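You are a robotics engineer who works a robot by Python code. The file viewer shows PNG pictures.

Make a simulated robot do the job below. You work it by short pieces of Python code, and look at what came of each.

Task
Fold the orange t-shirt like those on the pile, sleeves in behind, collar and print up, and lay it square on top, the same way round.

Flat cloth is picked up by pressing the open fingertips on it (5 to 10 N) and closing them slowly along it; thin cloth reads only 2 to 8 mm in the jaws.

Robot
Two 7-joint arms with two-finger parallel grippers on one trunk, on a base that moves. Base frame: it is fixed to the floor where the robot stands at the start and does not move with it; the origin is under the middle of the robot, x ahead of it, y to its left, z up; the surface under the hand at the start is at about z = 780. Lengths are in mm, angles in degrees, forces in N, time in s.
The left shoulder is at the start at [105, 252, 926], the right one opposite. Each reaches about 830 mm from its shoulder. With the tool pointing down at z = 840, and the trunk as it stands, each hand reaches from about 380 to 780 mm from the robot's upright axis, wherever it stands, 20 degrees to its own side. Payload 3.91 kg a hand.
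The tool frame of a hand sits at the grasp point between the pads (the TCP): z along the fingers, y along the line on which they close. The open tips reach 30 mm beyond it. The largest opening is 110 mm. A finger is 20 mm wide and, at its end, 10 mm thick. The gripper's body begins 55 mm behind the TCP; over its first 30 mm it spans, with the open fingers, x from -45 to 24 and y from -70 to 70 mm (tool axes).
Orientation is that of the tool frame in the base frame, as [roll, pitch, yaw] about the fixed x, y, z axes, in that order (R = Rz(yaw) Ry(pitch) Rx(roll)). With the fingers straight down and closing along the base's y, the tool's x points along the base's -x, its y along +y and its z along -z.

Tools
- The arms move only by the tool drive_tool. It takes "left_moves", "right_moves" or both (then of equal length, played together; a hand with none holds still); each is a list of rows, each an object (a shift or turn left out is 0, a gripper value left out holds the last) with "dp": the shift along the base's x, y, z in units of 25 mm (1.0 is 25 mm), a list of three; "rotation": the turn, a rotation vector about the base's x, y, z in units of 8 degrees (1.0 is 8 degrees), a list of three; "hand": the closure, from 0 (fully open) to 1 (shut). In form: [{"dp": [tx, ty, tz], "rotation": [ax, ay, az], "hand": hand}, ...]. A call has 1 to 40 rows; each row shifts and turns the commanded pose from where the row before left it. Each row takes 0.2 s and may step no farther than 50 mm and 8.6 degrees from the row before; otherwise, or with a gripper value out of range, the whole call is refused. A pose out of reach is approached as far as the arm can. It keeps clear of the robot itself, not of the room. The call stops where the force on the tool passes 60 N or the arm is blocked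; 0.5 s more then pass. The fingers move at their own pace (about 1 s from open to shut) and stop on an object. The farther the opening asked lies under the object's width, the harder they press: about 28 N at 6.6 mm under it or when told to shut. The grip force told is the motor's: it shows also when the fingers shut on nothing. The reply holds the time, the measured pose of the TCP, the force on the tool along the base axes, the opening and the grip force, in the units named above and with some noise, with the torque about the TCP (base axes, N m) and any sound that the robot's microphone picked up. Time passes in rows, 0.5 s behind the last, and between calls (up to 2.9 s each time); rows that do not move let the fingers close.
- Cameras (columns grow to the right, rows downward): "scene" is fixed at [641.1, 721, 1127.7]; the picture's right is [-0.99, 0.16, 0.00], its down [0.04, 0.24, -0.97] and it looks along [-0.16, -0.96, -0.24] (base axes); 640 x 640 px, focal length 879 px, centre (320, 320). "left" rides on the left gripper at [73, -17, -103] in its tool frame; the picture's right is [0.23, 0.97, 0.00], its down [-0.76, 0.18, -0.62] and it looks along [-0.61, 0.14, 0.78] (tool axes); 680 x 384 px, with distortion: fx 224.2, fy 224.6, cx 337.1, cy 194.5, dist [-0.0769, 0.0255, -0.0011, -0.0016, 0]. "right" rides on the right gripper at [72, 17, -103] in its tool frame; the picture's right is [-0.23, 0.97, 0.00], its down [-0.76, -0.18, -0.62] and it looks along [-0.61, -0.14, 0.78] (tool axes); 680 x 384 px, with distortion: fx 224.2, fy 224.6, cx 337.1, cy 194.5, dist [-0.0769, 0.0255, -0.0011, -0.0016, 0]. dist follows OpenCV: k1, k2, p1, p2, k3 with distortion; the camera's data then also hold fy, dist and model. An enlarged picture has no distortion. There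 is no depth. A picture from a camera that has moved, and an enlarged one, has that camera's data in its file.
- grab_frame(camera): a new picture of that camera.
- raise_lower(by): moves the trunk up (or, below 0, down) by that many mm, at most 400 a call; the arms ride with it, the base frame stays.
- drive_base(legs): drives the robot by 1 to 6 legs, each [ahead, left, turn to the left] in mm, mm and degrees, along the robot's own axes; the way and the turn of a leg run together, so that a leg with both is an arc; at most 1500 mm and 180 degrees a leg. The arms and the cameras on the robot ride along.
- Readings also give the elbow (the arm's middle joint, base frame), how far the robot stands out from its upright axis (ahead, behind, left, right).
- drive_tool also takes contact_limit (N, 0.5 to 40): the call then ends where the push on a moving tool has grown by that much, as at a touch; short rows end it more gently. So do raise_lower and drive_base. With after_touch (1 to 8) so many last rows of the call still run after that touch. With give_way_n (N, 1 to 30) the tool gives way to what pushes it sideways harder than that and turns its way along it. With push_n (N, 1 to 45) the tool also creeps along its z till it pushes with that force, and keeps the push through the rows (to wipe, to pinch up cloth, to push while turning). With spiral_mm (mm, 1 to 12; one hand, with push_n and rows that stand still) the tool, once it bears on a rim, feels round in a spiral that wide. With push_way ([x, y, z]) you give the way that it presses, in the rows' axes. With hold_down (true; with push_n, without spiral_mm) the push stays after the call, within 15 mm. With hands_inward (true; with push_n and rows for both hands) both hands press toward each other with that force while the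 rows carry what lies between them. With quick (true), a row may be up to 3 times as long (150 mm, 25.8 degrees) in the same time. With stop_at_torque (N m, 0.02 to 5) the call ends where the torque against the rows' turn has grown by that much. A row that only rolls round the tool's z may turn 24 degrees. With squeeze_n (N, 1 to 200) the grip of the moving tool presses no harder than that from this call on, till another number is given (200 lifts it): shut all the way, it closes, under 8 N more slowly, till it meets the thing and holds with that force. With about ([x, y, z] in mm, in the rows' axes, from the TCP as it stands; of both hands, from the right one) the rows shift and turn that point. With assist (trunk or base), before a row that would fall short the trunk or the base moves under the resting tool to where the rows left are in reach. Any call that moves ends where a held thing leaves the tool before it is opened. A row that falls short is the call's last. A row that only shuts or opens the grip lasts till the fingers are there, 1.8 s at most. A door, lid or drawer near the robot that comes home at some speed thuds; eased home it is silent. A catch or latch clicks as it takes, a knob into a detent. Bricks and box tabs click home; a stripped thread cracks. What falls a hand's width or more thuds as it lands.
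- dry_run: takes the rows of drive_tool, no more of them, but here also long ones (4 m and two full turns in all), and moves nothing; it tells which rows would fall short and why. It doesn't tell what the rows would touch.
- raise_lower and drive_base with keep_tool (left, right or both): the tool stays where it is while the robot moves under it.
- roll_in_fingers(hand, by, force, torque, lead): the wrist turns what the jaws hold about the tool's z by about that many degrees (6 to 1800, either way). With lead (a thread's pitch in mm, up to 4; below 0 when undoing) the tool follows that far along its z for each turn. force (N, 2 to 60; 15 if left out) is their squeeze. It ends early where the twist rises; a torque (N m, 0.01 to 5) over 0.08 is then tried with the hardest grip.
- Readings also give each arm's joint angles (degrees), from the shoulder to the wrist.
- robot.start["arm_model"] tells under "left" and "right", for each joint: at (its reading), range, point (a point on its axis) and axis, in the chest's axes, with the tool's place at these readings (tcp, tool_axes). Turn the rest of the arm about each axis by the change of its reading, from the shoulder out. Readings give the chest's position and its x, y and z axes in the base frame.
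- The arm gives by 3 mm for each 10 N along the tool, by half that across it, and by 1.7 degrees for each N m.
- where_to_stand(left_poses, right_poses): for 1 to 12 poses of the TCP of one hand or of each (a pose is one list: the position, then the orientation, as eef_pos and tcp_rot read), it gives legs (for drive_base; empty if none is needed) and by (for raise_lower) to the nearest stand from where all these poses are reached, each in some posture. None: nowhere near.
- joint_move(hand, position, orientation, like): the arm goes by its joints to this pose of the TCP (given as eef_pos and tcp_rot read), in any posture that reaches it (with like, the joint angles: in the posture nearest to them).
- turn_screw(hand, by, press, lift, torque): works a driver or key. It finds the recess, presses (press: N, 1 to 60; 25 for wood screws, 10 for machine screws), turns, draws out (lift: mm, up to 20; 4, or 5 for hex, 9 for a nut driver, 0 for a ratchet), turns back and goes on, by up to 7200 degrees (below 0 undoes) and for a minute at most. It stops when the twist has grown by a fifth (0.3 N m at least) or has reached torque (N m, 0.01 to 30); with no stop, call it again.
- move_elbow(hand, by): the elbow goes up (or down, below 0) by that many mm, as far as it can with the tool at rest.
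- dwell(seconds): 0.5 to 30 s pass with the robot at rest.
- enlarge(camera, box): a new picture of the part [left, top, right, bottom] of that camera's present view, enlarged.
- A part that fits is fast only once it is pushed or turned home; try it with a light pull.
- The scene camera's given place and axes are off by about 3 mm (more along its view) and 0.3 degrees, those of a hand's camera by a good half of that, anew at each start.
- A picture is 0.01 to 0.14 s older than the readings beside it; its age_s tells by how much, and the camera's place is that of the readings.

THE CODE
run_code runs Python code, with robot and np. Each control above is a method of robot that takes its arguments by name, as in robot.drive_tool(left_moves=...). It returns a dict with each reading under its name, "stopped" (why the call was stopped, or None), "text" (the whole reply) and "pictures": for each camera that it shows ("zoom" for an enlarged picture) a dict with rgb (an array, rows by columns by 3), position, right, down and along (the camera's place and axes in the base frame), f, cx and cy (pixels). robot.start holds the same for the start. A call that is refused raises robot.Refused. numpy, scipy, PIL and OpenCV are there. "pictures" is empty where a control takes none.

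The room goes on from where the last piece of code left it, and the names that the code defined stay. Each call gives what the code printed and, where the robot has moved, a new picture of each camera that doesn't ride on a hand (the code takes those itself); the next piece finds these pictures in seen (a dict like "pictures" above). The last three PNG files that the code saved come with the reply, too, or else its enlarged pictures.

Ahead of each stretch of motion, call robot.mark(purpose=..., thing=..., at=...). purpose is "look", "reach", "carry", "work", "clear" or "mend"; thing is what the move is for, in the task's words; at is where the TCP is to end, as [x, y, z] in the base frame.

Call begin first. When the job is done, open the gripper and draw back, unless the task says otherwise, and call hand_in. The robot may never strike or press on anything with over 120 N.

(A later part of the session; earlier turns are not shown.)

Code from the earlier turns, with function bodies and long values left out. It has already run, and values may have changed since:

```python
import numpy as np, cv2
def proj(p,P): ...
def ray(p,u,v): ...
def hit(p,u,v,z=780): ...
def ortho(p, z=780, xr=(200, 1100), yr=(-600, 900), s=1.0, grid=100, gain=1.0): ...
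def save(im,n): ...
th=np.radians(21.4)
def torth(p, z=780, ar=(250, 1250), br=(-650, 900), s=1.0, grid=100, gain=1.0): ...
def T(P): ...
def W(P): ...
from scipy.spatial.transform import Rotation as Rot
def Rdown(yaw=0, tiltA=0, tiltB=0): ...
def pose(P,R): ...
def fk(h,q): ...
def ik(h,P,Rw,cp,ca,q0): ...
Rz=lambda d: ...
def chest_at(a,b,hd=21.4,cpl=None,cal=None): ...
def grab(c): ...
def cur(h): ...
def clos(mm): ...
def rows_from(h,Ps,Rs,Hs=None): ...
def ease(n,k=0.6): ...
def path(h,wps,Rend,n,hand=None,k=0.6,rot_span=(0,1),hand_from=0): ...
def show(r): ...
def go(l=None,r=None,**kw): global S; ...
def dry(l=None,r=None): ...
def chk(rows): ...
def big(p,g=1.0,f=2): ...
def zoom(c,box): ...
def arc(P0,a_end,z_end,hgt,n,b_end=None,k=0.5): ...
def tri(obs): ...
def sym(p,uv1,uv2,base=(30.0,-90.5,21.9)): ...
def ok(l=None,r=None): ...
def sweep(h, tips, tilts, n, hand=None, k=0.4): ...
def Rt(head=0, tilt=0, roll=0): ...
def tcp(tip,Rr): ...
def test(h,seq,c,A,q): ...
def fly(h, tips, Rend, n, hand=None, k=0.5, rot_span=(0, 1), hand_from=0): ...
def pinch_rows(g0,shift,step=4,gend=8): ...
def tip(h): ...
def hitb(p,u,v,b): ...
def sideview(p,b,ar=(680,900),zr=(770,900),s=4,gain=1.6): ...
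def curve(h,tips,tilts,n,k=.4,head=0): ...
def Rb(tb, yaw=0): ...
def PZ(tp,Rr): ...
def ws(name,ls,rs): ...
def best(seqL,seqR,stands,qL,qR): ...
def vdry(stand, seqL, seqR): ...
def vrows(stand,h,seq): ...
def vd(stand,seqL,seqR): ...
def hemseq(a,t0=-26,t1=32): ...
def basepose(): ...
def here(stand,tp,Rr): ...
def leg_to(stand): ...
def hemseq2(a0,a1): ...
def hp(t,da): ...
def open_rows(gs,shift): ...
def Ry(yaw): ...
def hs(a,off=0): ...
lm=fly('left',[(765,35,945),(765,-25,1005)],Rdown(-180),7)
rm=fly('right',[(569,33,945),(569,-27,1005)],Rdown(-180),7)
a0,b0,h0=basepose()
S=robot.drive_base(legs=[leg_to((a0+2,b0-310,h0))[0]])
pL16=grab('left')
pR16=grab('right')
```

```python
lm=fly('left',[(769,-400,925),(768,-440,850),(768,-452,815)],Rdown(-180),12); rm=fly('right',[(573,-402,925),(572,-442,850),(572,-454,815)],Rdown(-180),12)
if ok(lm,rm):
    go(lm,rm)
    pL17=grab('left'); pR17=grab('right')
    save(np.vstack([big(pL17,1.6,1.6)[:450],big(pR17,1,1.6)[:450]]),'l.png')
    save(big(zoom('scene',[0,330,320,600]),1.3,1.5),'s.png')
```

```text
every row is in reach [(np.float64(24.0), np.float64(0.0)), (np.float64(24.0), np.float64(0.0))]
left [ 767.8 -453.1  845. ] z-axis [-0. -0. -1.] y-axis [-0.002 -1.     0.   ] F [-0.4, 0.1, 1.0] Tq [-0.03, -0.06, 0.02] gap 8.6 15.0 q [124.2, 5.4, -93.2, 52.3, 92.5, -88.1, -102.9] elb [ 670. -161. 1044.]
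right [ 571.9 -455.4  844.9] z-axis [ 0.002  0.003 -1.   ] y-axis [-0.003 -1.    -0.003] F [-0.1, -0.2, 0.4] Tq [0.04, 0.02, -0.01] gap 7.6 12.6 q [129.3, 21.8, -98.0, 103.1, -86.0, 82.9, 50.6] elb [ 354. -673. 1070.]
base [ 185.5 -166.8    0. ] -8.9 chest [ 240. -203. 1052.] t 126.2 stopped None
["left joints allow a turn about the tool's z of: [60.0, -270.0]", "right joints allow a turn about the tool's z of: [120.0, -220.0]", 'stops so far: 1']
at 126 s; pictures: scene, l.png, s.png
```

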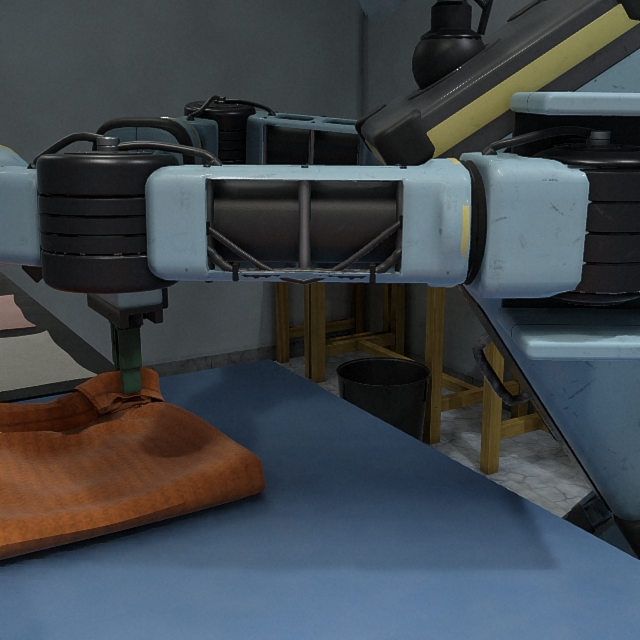

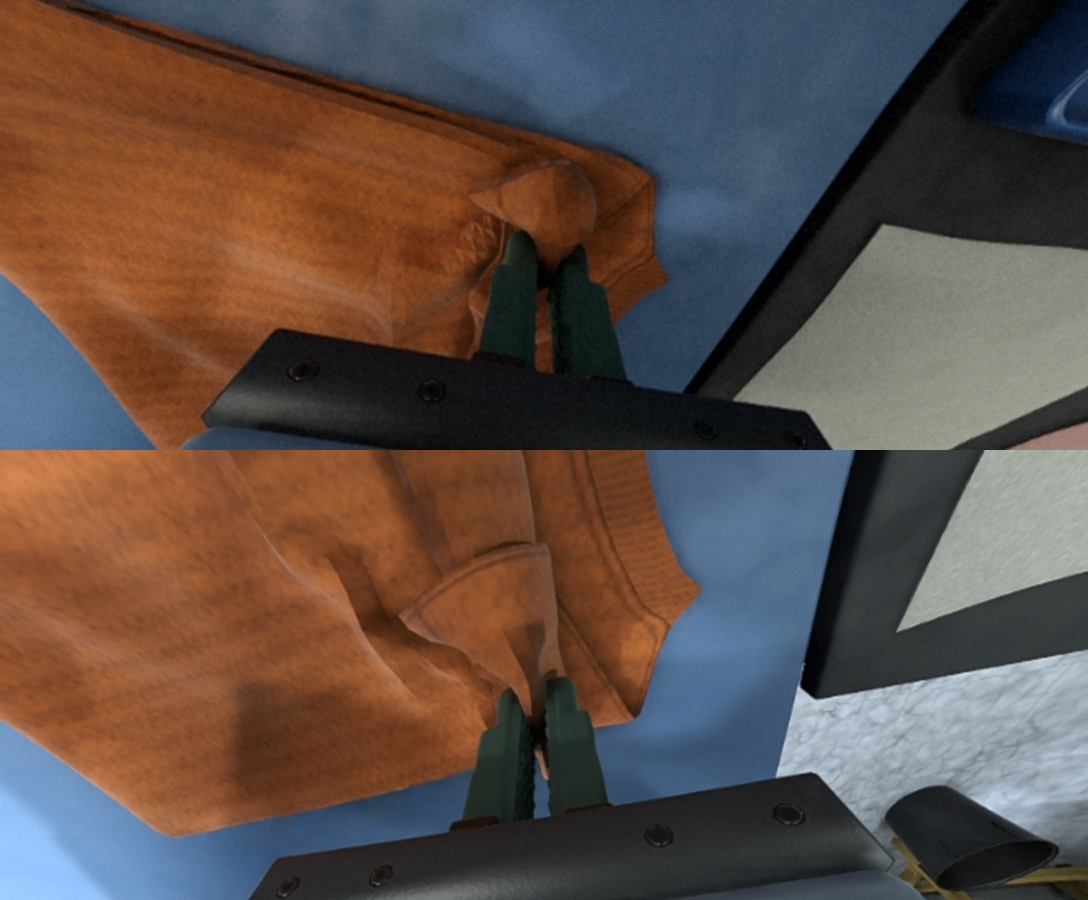

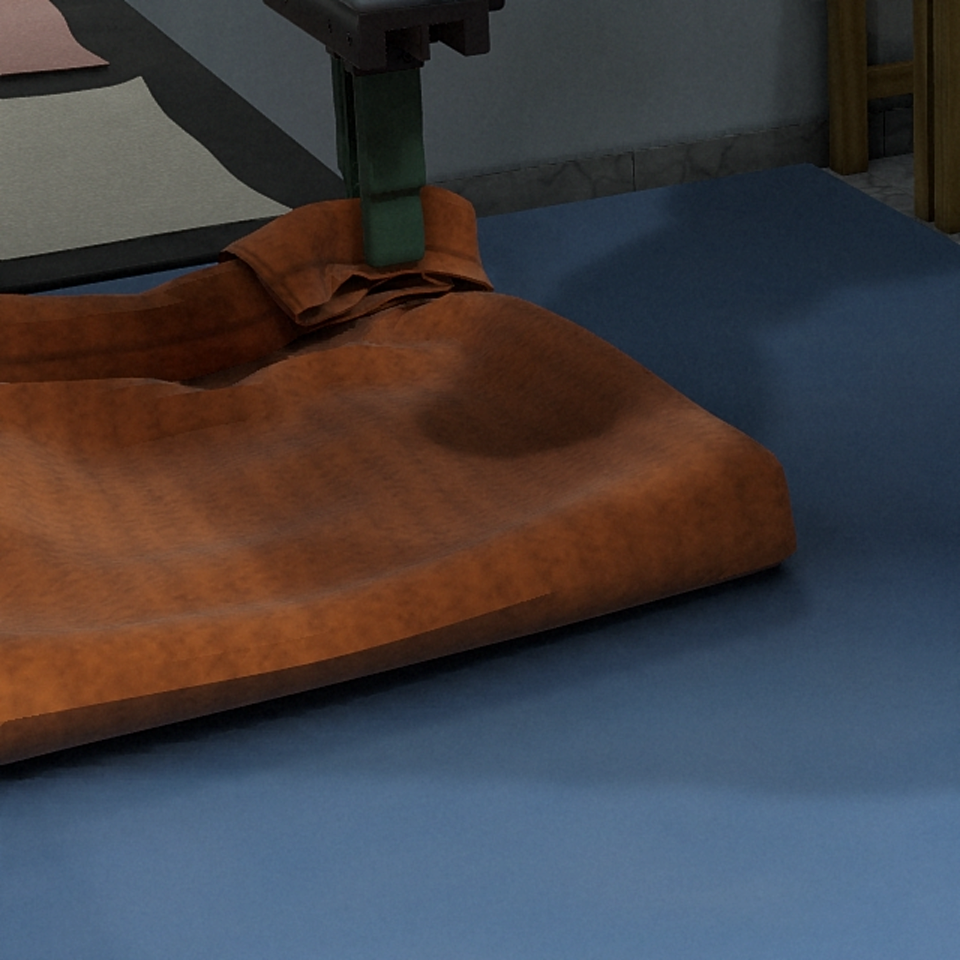

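```python
def Rs(tb): return Rot.from_euler('z',th)*Rot.from_euler('x',tb,degrees=True)*Rot.from_euler('z',-180,degrees=True)*Rot.from_euler('xyz',[180,0,180],degrees=True)
print([T(hit(seen['scene'],*uv,780)).round() for uv in[(262,492),(130,525),(0,560)]])
op=[{'hand':clos(28)}]
l1=op+fly('left',[(767,-447,848),(766,-400,850),(765,-378,822),(765,-385,806)],Rs(-12),10,clos(12),hand_from=3)
r1=op+fly('right',[(573,-449,848),(574,-402,850),(575,-380,822),(575,-387,805)],Rs(-12),10,clos(12),hand_from=3)
if ok(l1,r1):
    robot.mark(purpose='work',thing='orange t-shirt, stroke the hem flat',at=[float(x) for x in W([575,-535,850])])
    go(l1,r1)
    l2=fly('left',[(765,-450,805),(765,-525,804),(765,-545,825)],Rs(-24),11,k=.3)
    r2=fly('right',[(575,-452,804),(575,-527,803),(575,-547,825)],Rs(-24),11,k=.3)
    save(big(zoom('scene',[0,330,320,600]),1.3,1.5),'s0.png')
    if ok(l2,r2):
        go(l2,r2)
        save(big(zoom('scene',[0,330,320,600]),1.3,1.5),'s.png')
        save(np.vstack([big(grab('left'),1.6,1.6)[:450],big(grab('right'),1,1.6)[:450]]),'l.png')
```

```text
[array([ 528., -226.,  780.]), array([ 653., -225.,  780.]), array([ 759., -221.,  780.])]
every row is in reach [(np.float64(21.5), np.float64(1.5)), (np.float64(21.7), np.float64(1.6))]
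left [ 765.6 -378.4  835. ] z-axis [-0.003 -0.208 -0.978] y-axis [ 0.001 -0.978  0.208] F [-1.0, 0.4, -0.1] Tq [-0.06, -0.12, 0.07] gap 11.5 0.1 q [122.5, 28.1, -92.3, 83.3, 90.7, -75.3, -94.6] elb [ 712.  -35. 1036.]
right [ 575.2 -381.1  834.5] z-axis [-0.005 -0.204 -0.979] y-axis [ 0.001 -0.979  0.204] F [-0.1, -0.3, 0.5] Tq [0.05, 0.0, 0.01] gap 11.5 0.1 q [132.1, 5.1, -102.5, 100.0, -88.5, 87.7, 63.6] elb [ 413. -596. 1086.]
base [ 185.5 -166.8    0. ] -8.9 chest [ 240. -202. 1053.] t 133.9 stopped None
["left joints allow a turn about the tool's z of: [70.0, -260.0]", "right joints allow a turn about the tool's z of: [110.0, -230.0]", 'stops so far: 1']
every row is in reach [(np.float64(18.5), np.float64(1.3)), (np.float64(18.6), np.float64(1.3))]
left [ 764.2 -532.2  852.6] z-axis [ 0.001 -0.405 -0.914] y-axis [ 0.002 -0.914  0.405] F [-0.9, 0.4, 0.1] Tq [-0.06, -0.1, 0.09] gap 11.5 0.0 q [120.4, 5.1, -86.3, 52.8, 90.7, -67.5, -103.2] elb [ 669. -161. 1024.]
right [ 575.4 -533.8  852.9] z-axis [-0.001 -0.408 -0.913] y-axis [ 0.002 -0.913  0.408] F [-0.1, -0.1, 0.2] Tq [0.02, 0.0, 0.01] gap 11.5 0.1 q [138.3, 19.0, -110.1, 102.1, -94.6, 91.1, 50.8] elb [ 359. -658. 1113.]
base [ 185.5 -166.8    0. ] -8.9 chest [ 240. -202. 1052.] t 137.1 stopped None
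["left joints allow a turn about the tool's z of: [60.0, -270.0]", "right joints allow a turn about the tool's z of: [120.0, -220.0]", 'stops so far: 1']
at 137 s; pictures: scene, s0.png, s.png, l.png
```

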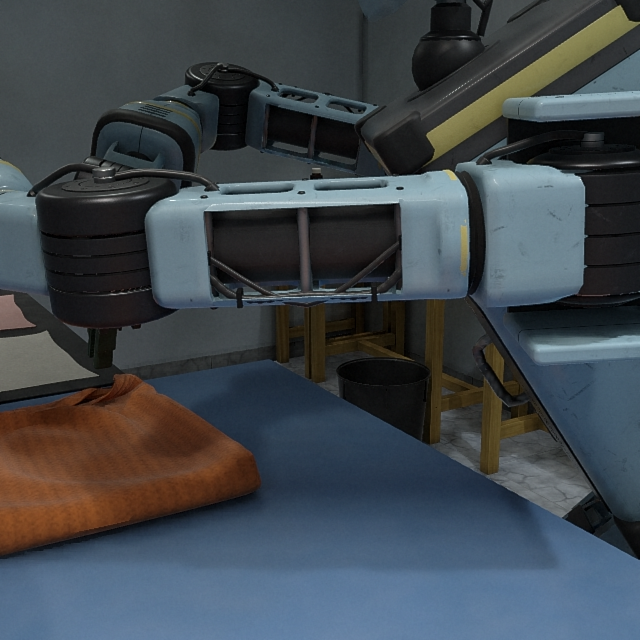

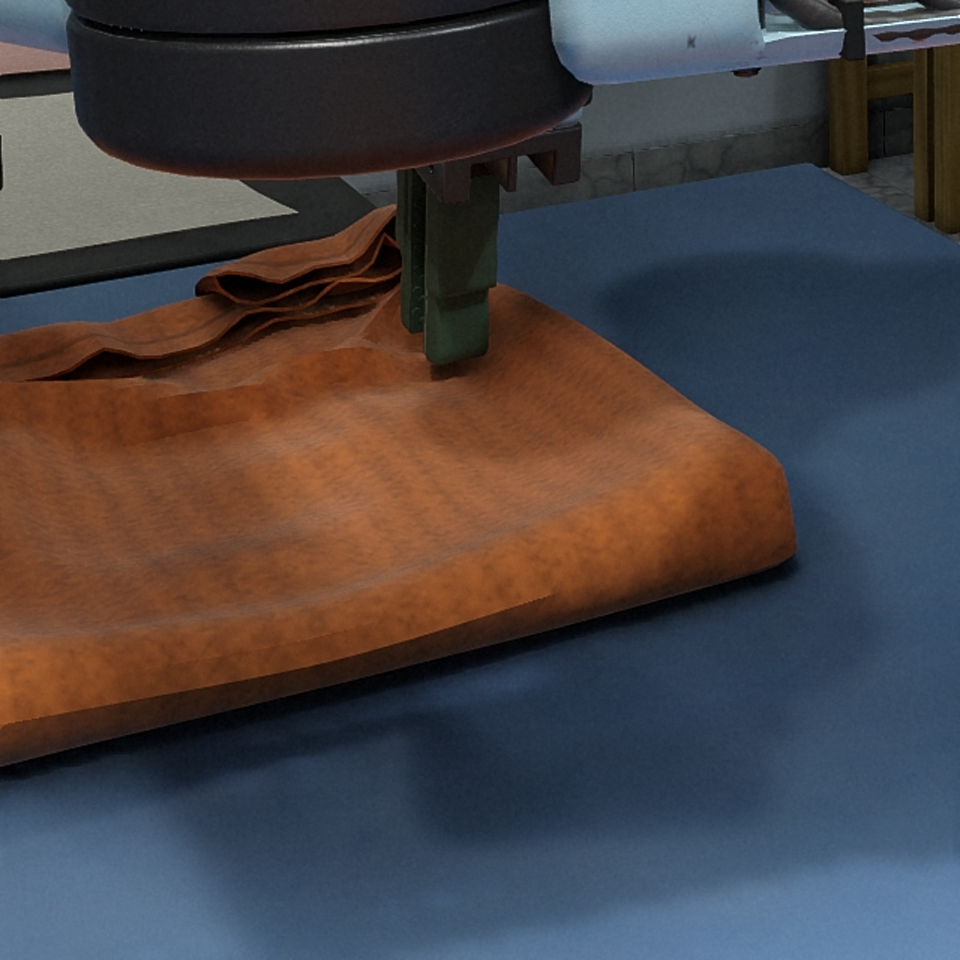

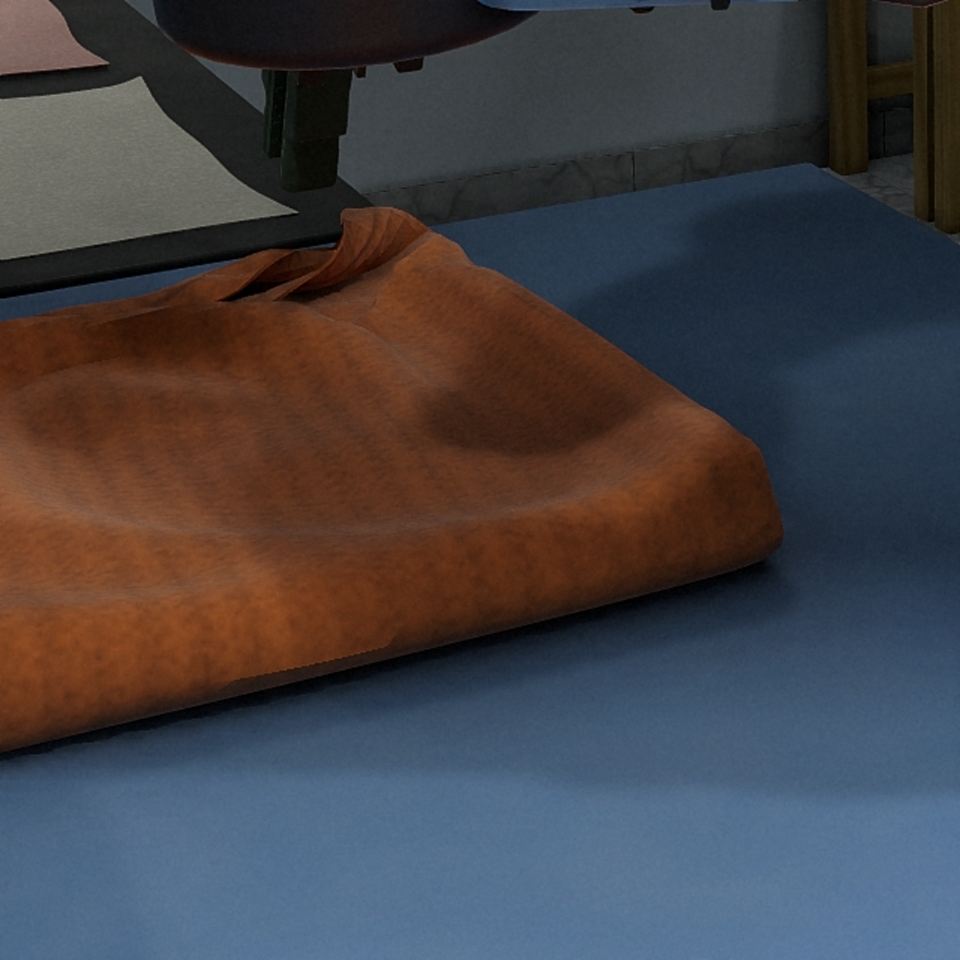

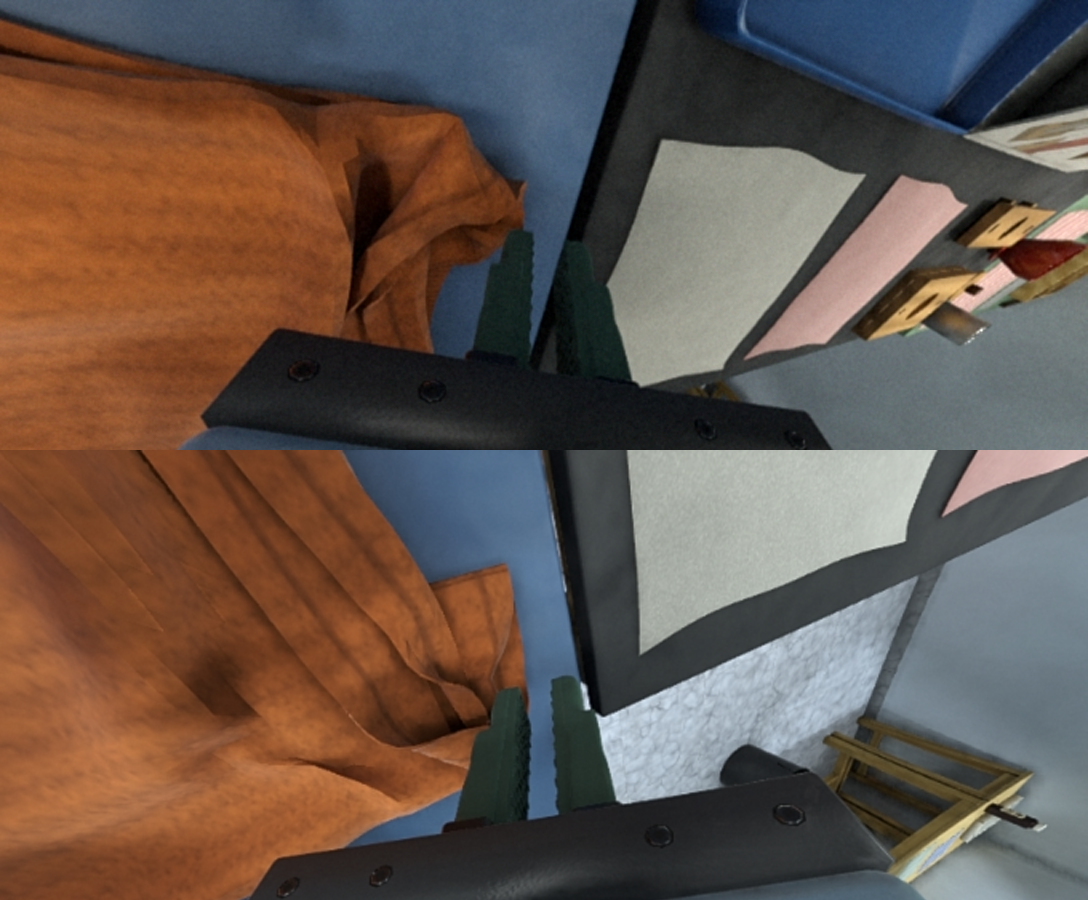

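```python
lm=fly('left',[(766,-505,890),(770,-420,950)],Rs(0),8); rm=fly('right',[(574,-507,890),(572,-420,950)],Rs(0),8)
if ok(lm,rm):
    robot.mark(purpose='reach',thing='orange t-shirt, folded end',at=[float(x) for x in W([572,-235,830])])
    go(lm,rm)
    pL18=grab('left'); pR18=grab('right')
    zl=zoom('left',[150,20,520,230]); zr=zoom('right',[150,0,520,210])
    save(np.vstack([big(zl,1.8,2),]),'l.png'); save(big(zr,1,2),'r.png')
    save(np.hstack([torth(pL18,z=798,ar=(480,860),br=(-600,-180),s=1.9,grid=20,gain=1.8),torth(pR18,z=798,ar=(480,860),br=(-600,-180),s=1.9,grid=20)]),'o.png')
```

```text
every row is in reach [(np.float64(26.6), np.float64(3.8)), (np.float64(26.8), np.float64(3.8))]
left [ 770.5 -419.3  979.6] z-axis [-0.    -0.003 -1.   ] y-axis [-0.002 -1.     0.003] F [-0.6, 0.3, 0.5] Tq [-0.05, -0.08, 0.05] gap 11.5 0.0 q [135.9, 10.7, -89.2, 57.4, 98.9, -99.0, -102.3] elb [ 678. -129. 1116.]
right [ 571.4 -419.7  979.8] z-axis [ 0.    -0.003 -1.   ] y-axis [ 0.002 -1.     0.003] F [0.0, -0.3, 0.4] Tq [0.04, 0.0, 0.01] gap 11.5 0.1 q [142.5, 16.8, -90.8, 98.8, -71.3, 92.0, 51.8] elb [ 360. -643. 1150.]
base [ 185.5 -166.8    0. ] -8.9 chest [ 240. -203. 1054.] t 139.2 stopped None
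["left joints allow a turn about the tool's z of: [70.0, -280.0]", "right joints allow a turn about the tool's z of: [130.0, -220.0]", 'stops so far: 1']
at 139 s; pictures: scene, l.png, r.png, o.png
```

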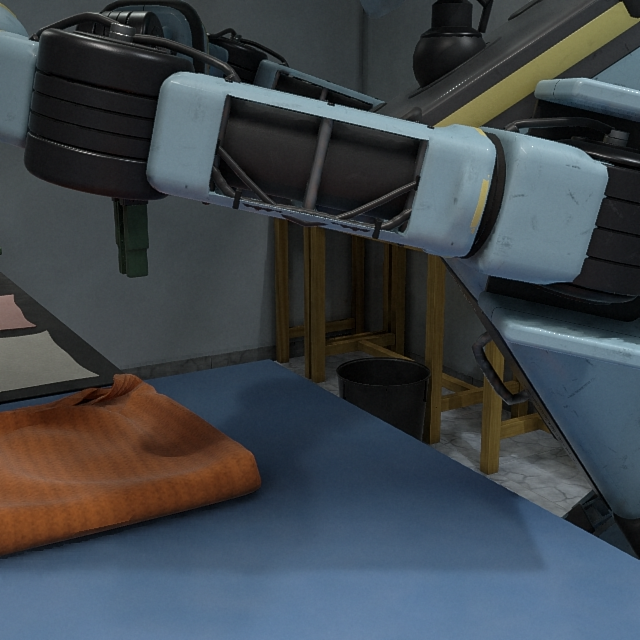

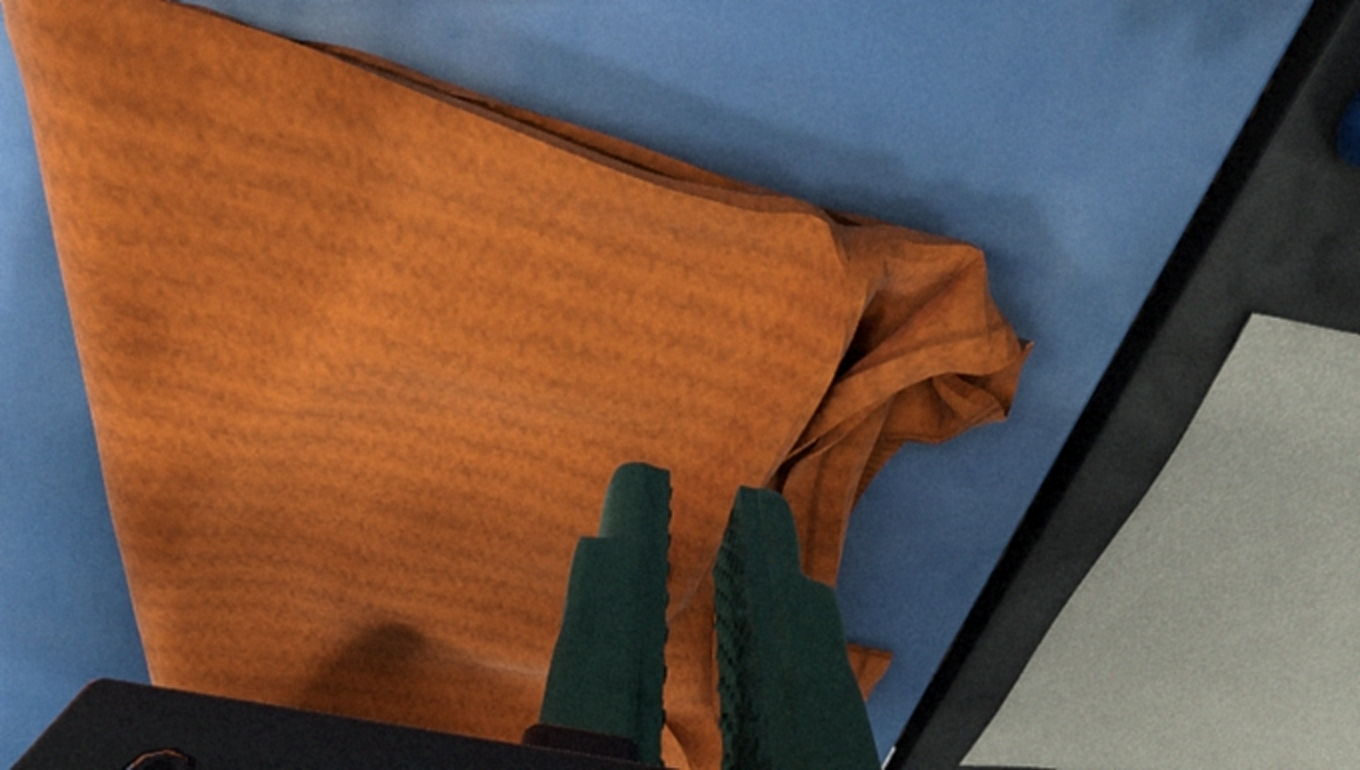

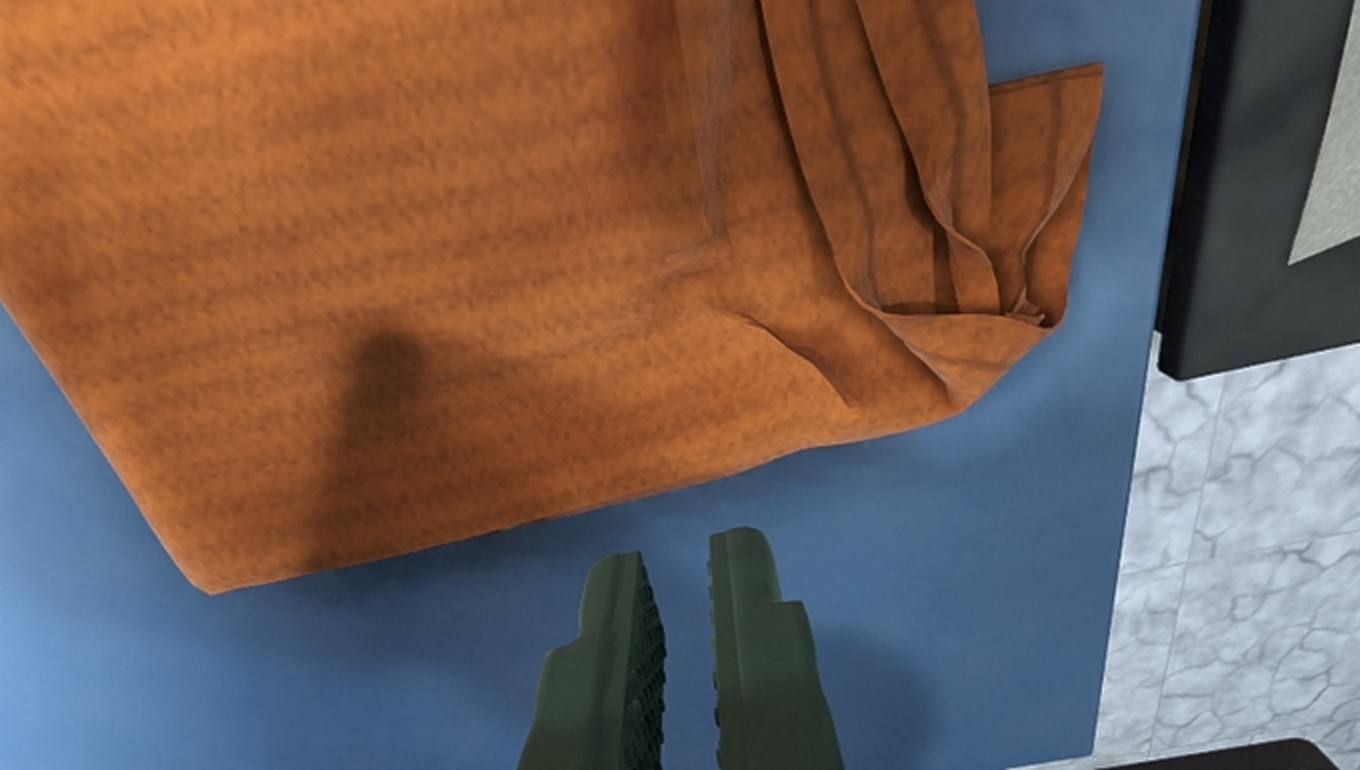

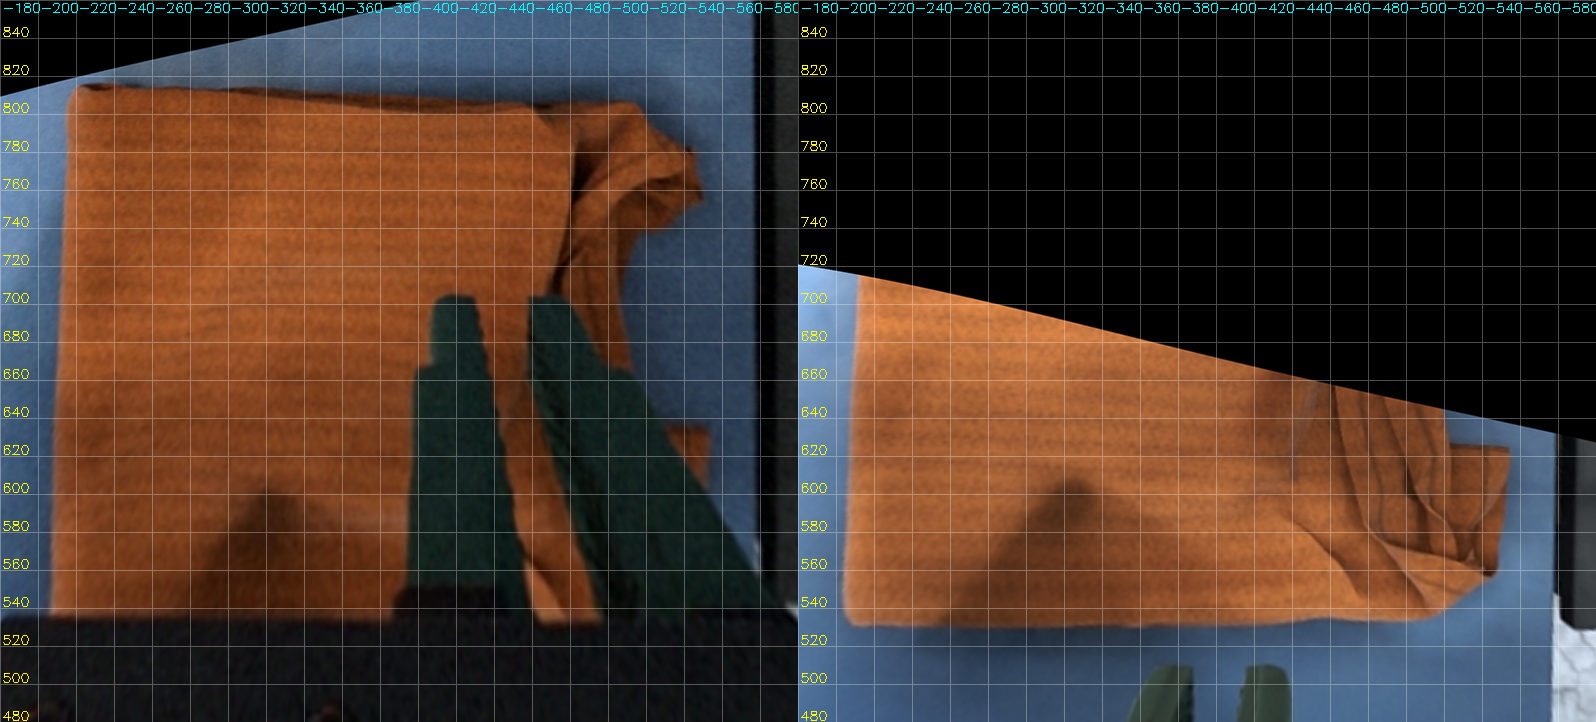

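```python
zs=zoom('scene',[100,360,290,550])
def sideA(p,a,br=(-560,-170),zr=(770,840),s=3.5,gain=1.5):
    Bs=np.arange(br[1],br[0],-1/s); Zs=np.arange(zr[1],zr[0],-1/s)
    Z,B=np.meshgrid(Zs,Bs,indexing='ij')
    X=a*np.cos(th)-B*np.sin(th); Y=a*np.sin(th)+B*np.cos(th)
    u,v=proj(p,np.stack([X,Y,Z],-1))
    im=np.clip(cv2.remap(p['rgb'],u.astype(np.float32),v.astype(np.float32),cv2.INTER_CUBIC)*gain,0,255).astype(np.uint8)
    ov=im.copy()
    for b in range(br[0],br[1],20): c=int((br[1]-b)*s); cv2.line(ov,(c,0),(c,im.shape[0]),(255,255,255),1); cv2.putText(im,str(b),(c+2,12),0,.45,(0,255,255),1)
    for z in range(780,zr[1],10): r=int((zr[1]-z)*s); cv2.line(ov,(0,r),(im.shape[1],r),(255,255,255),1); cv2.putText(im,str(z),(2,r-2),0,.45,(255,255,0),1)
    return cv2.addWeighted(ov,.3,im,.7,0)
save(np.vstack([sideA(zs,527),sideA(zs,532)]),'o.png'); save(big(zs,1.4,1.4),'s.png')
```

```text
at 139 s; pictures: o.png, s.png
```

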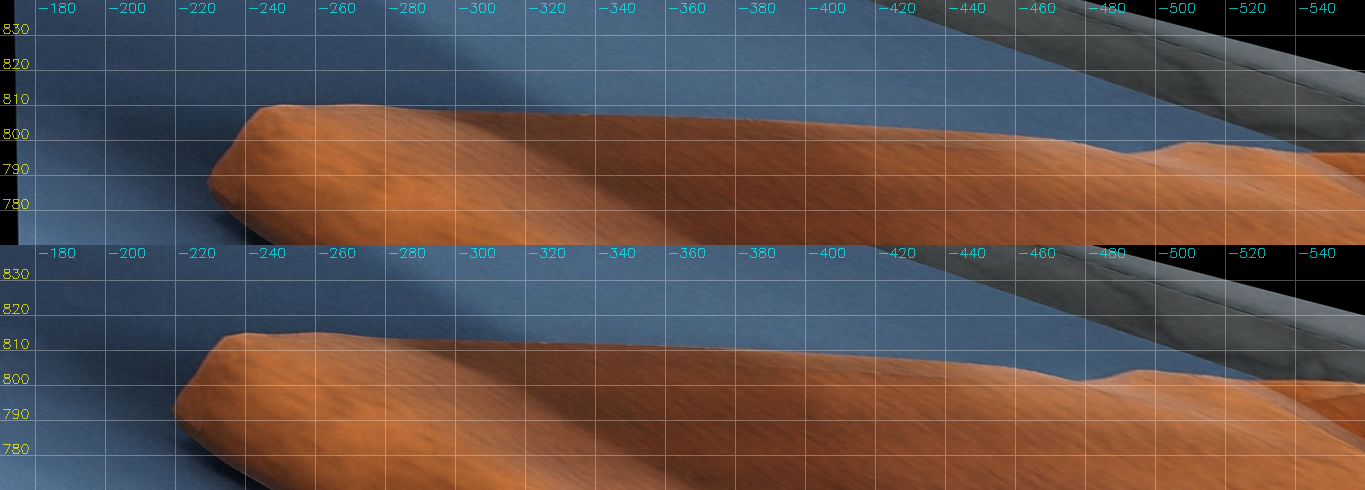

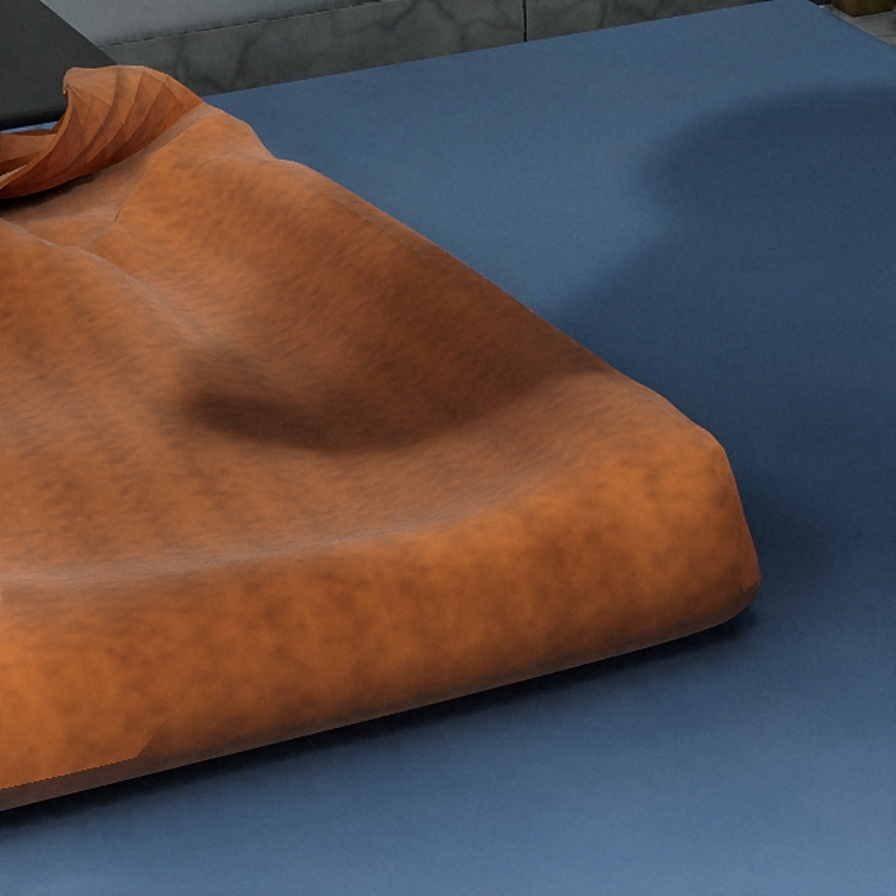

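```python
def pair(C,psi,tau,half=107):
    l=np.array([-np.sin(np.radians(psi)),np.cos(np.radians(psi)),0]); C=np.array(C,float); R_=Rt(psi,tau,-90)
    return (C+half*l,R_),(C-half*l,R_)
def vp(stand,ks,half=107):
    ps=[pair(*k,half=half) for k in ks]
    return vd(stand,[p[0] for p in ps],[p[1] for p in ps])
st=basepose(); print(st)
for name,ks in{
 'A':[((672,-290,800),-90,0),((672,-350,950),-90,15),((672,-450,1080),-90,40),((672,-520,1160),-90,60),((690,-500,1180),-60,60),((690,-460,1190),-30,60)],
 'B':[((672,-290,800),-90,0),((672,-350,950),-90,15),((680,-430,1080),-85,35),((690,-480,1150),-75,50),((700,-480,1180),-50,55),((700,-470,1190),-30,55)],
 'C':[((672,-290,800),-90,0),((672,-380,950),-90,25),((672,-500,1080),-90,55),((672,-570,1160),-90,75),((700,-540,1180),-60,75),((720,-480,1190),-30,75)],
 }.items(): print(name,vp(st,ks))
# the lay, from stands in front of the pile
pre=[((690,-460,1100),-30,40)]
for ab in(-60,-20,20):
    ks=[((ab+600,358,1100),0,40),((520,358,1190),0,55),((520,358,1130),0,55),((600,358,1090),0,45),((690,358,1010),0,25)]
    print(ab,vp((ab,358,0),ks))
for ab in(190,215,240):
    ks=[((690,358,1010),0,25),((790,358,920),0,10),((870,358,850),0,0),((905,358,845),0,0),((940,358,845),0,10)]
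    print(ab,vp((ab,358,0),ks))
```

```text
(np.float64(185.53143227751113), np.float64(-166.79570629082542), -30.299999999999997)
A r:row 4, 5 (row 4: joint 1, 6 at its end; short by 67.0
B OK
C r:row 4, 5 (row 4: joint 1, 6 at its end; short by 86.0
-60 OK
-20 OK
20 OK
190 l:row 4, 5 (row 4: the arm is stretched; short by 8.0 | r:row 4, 5 (row 4: the arm is stretched; short by 8.0
215 OK
240 OK
at 139 s; pictures: scene
```

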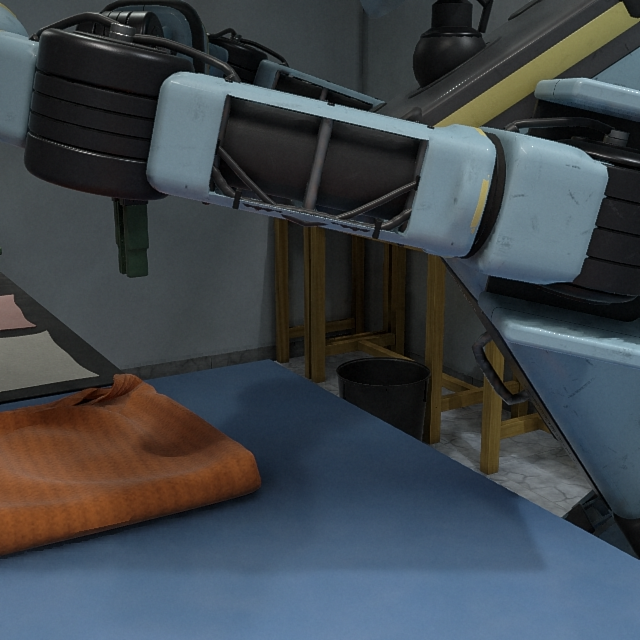

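```python
lm=fly('left',[(777,-300,905),(779,-257,835)],Rs(0),8,clos(80)); rm=fly('right',[(567,-290,905),(565,-245,835)],Rs(0),8,clos(80))
if ok(lm,rm):
    go(lm,rm)
    pL19=grab('left'); pR19=grab('right')
    zl=zoom('left',[150,0,520,230]); zr=zoom('right',[150,0,520,230])
    save(np.vstack([big(zl,1.8,1.6),big(zr,1,1.6)]),'l.png')
    save(np.hstack([torth(pL19,z=792,ar=(500,840),br=(-400,-160),s=2.6,grid=20,gain=1.8),torth(pR19,z=792,ar=(500,840),br=(-400,-160),s=2.6,grid=20)]),'o.png')
```

```text
every row is in reach [(np.float64(31.7), np.float64(0.0)), (np.float64(33.5), np.float64(0.0))]
left [ 778.7 -257.1  865.4] z-axis [-0.    -0.002 -1.   ] y-axis [-0.002 -1.     0.002] F [-1.0, -0.1, 0.8] Tq [0.0, -0.12, 0.04] gap 80.3 0.1 q [126.9, 42.0, -92.5, 95.0, 92.5, -89.4, -96.9] elb [ 713.   45. 1056.]
right [ 564.9 -244.6  864.5] z-axis [-0.002 -0.002 -1.   ] y-axis [ 0.    -1.     0.002] F [0.1, -0.3, 0.4] Tq [0.05, 0.02, 0.01] gap 79.9 0.1 q [135.9, -8.3, -98.4, 95.4, -78.4, 79.0, 71.4] elb [ 441. -522. 1108.]
base [ 185.5 -166.8    0. ] -8.9 chest [ 240. -203. 1052.] t 141.4 stopped None
["left joints allow a turn about the tool's z of: [70.0, -270.0]", "right joints allow a turn about the tool's z of: [80.0, -240.0]", 'stops so far: 1']
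at 141 s; pictures: scene, l.png, o.png
```

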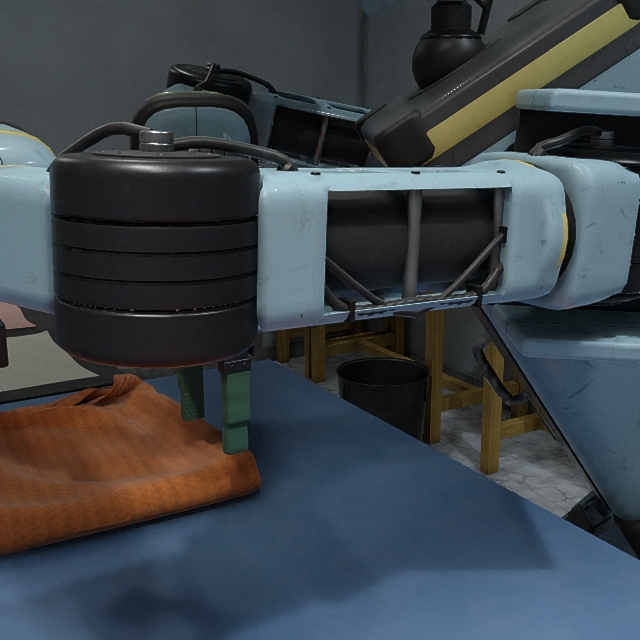

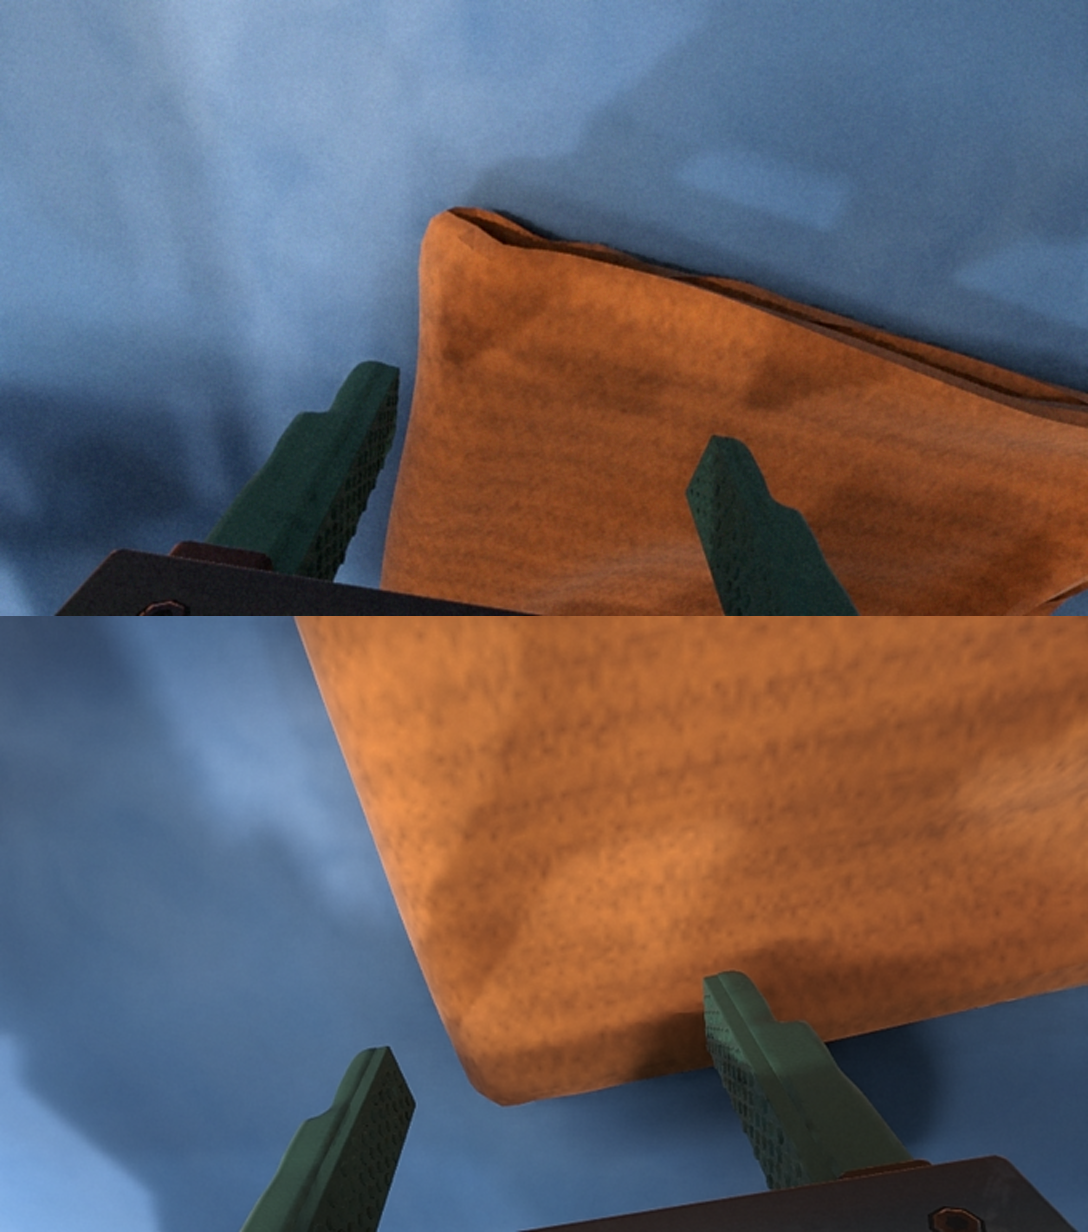

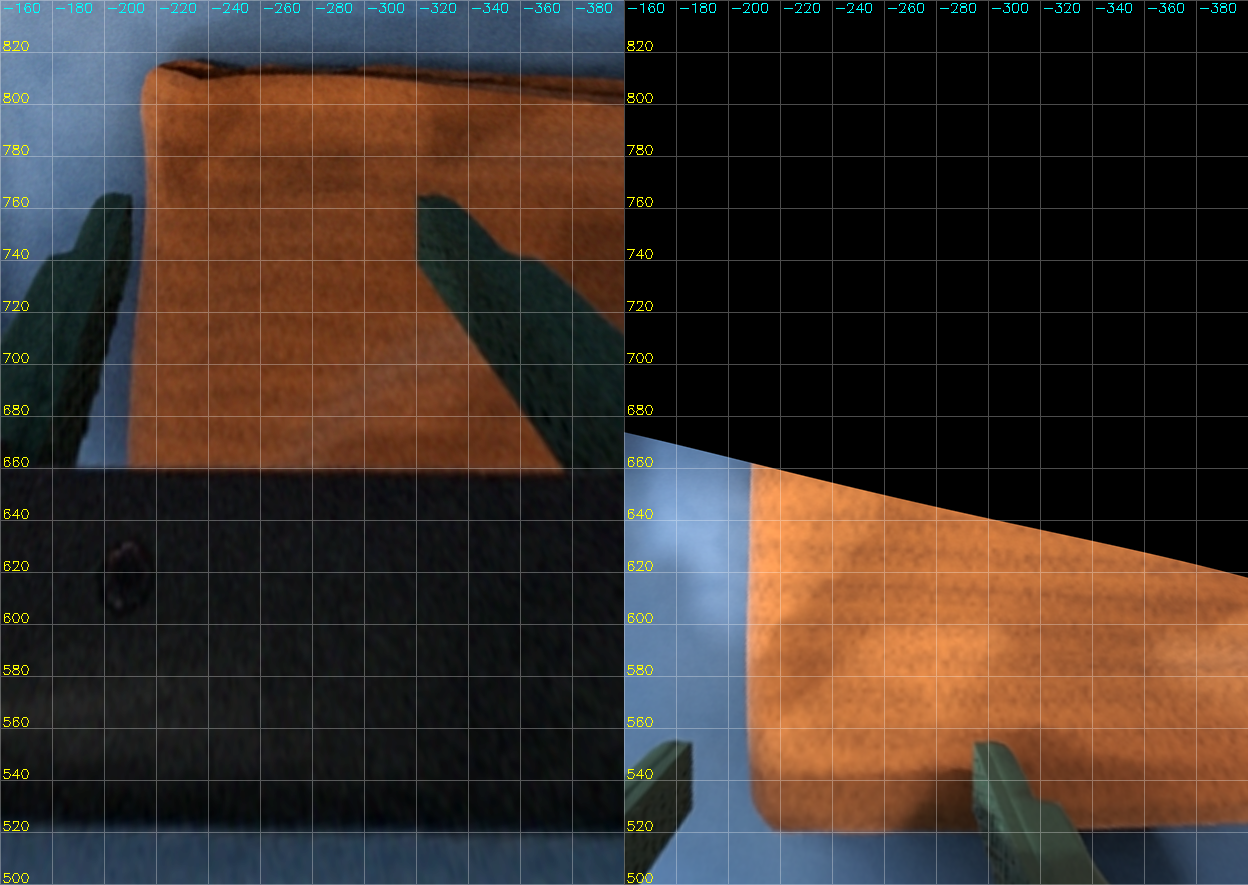

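```python
lm=fly('left',[(779,-251,791)],Rs(0),4,clos(82)); rm=fly('right',[(565,-239,791)],Rs(0),4,clos(75))
def close_rows(g0,g1,n,shift):
    d=W(np.array(shift,float))/25/n
    return [{'dp':[float(x) for x in d],'hand':clos(g)} for g in np.linspace(g0,g1,n+1)[1:]]
if ok(lm,rm):
    go(lm,rm)
    robot.mark(purpose='work',thing='orange t-shirt, pinch the folded end',at=[float(x) for x in W([565,-268,840])])
    go(close_rows(82,42,7,[0,-18,6]),close_rows(75,40,7,[0,-16,6]))
    zl=zoom('left',[200,30,480,230]); zr=zoom('right',[200,30,480,230])
    save(np.vstack([big(zl,1.8,1.6),big(zr,1,1.6)]),'l.png')
    save(big(zoom('scene',[100,360,290,550]),1.4,1.4),'s.png')
```

```text
every row is in reach [(np.float64(13.5), np.float64(0.0)), (np.float64(13.2), np.float64(0.0))]
left [ 778.3 -251.1  821.5] z-axis [-0.    -0.002 -1.   ] y-axis [-0.002 -1.     0.002] F [-0.8, -0.4, 0.7] Tq [0.01, -0.14, 0.05] gap 80.3 0.4 q [123.3, 42.8, -95.1, 95.7, 89.4, -84.7, -96.9] elb [ 712.   49. 1039.]
right [ 564.9 -239.4  822. ] z-axis [ 0.003  0.003 -1.   ] y-axis [ 0.002 -1.    -0.003] F [-0.2, -0.4, 1.3] Tq [-0.02, -0.03, 0.02] gap 74.9 0.2 q [132.0, -9.8, -102.4, 94.9, -82.6, 75.3, 72.5] elb [ 446. -516. 1085.]
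base [ 185.5 -166.8    0. ] -8.9 chest [ 240. -202. 1054.] t 142.5 stopped None
["left joints allow a turn about the tool's z of: [70.0, -270.0]", "right joints allow a turn about the tool's z of: [80.0, -240.0]", 'stops so far: 1']
left [ 778.3 -268.6  827.8] z-axis [ 0.003  0.005 -1.   ] y-axis [-0.002 -1.    -0.005] F [-1.1, 0.7, 0.6] Tq [-0.07, -0.08, 0.05] gap 39.6 0.2 q [123.6, 39.6, -94.5, 93.0, 89.7, -85.9, -96.4] elb [ 715.   31. 1041.]
right [ 565.1 -255.6  828. ] z-axis [ 0.003  0.002 -1.   ] y-axis [ 0.002 -1.    -0.002] F [-0.3, 0.2, 0.3] Tq [0.03, -0.03, 0.01] gap 38.2 0.1 q [132.6, -7.2, -102.1, 96.6, -82.3, 75.7, 71.6] elb [ 442. -530. 1089.]
base [ 185.5 -166.8    0. ] -8.9 chest [ 240. -202. 1054.] t 144.4 stopped None
["left joints allow a turn about the tool's z of: [70.0, -270.0]", "right joints allow a turn about the tool's z of: [100.0, -240.0]", 'stops so far: 1']
at 144 s; pictures: scene, l.png, s.png
```

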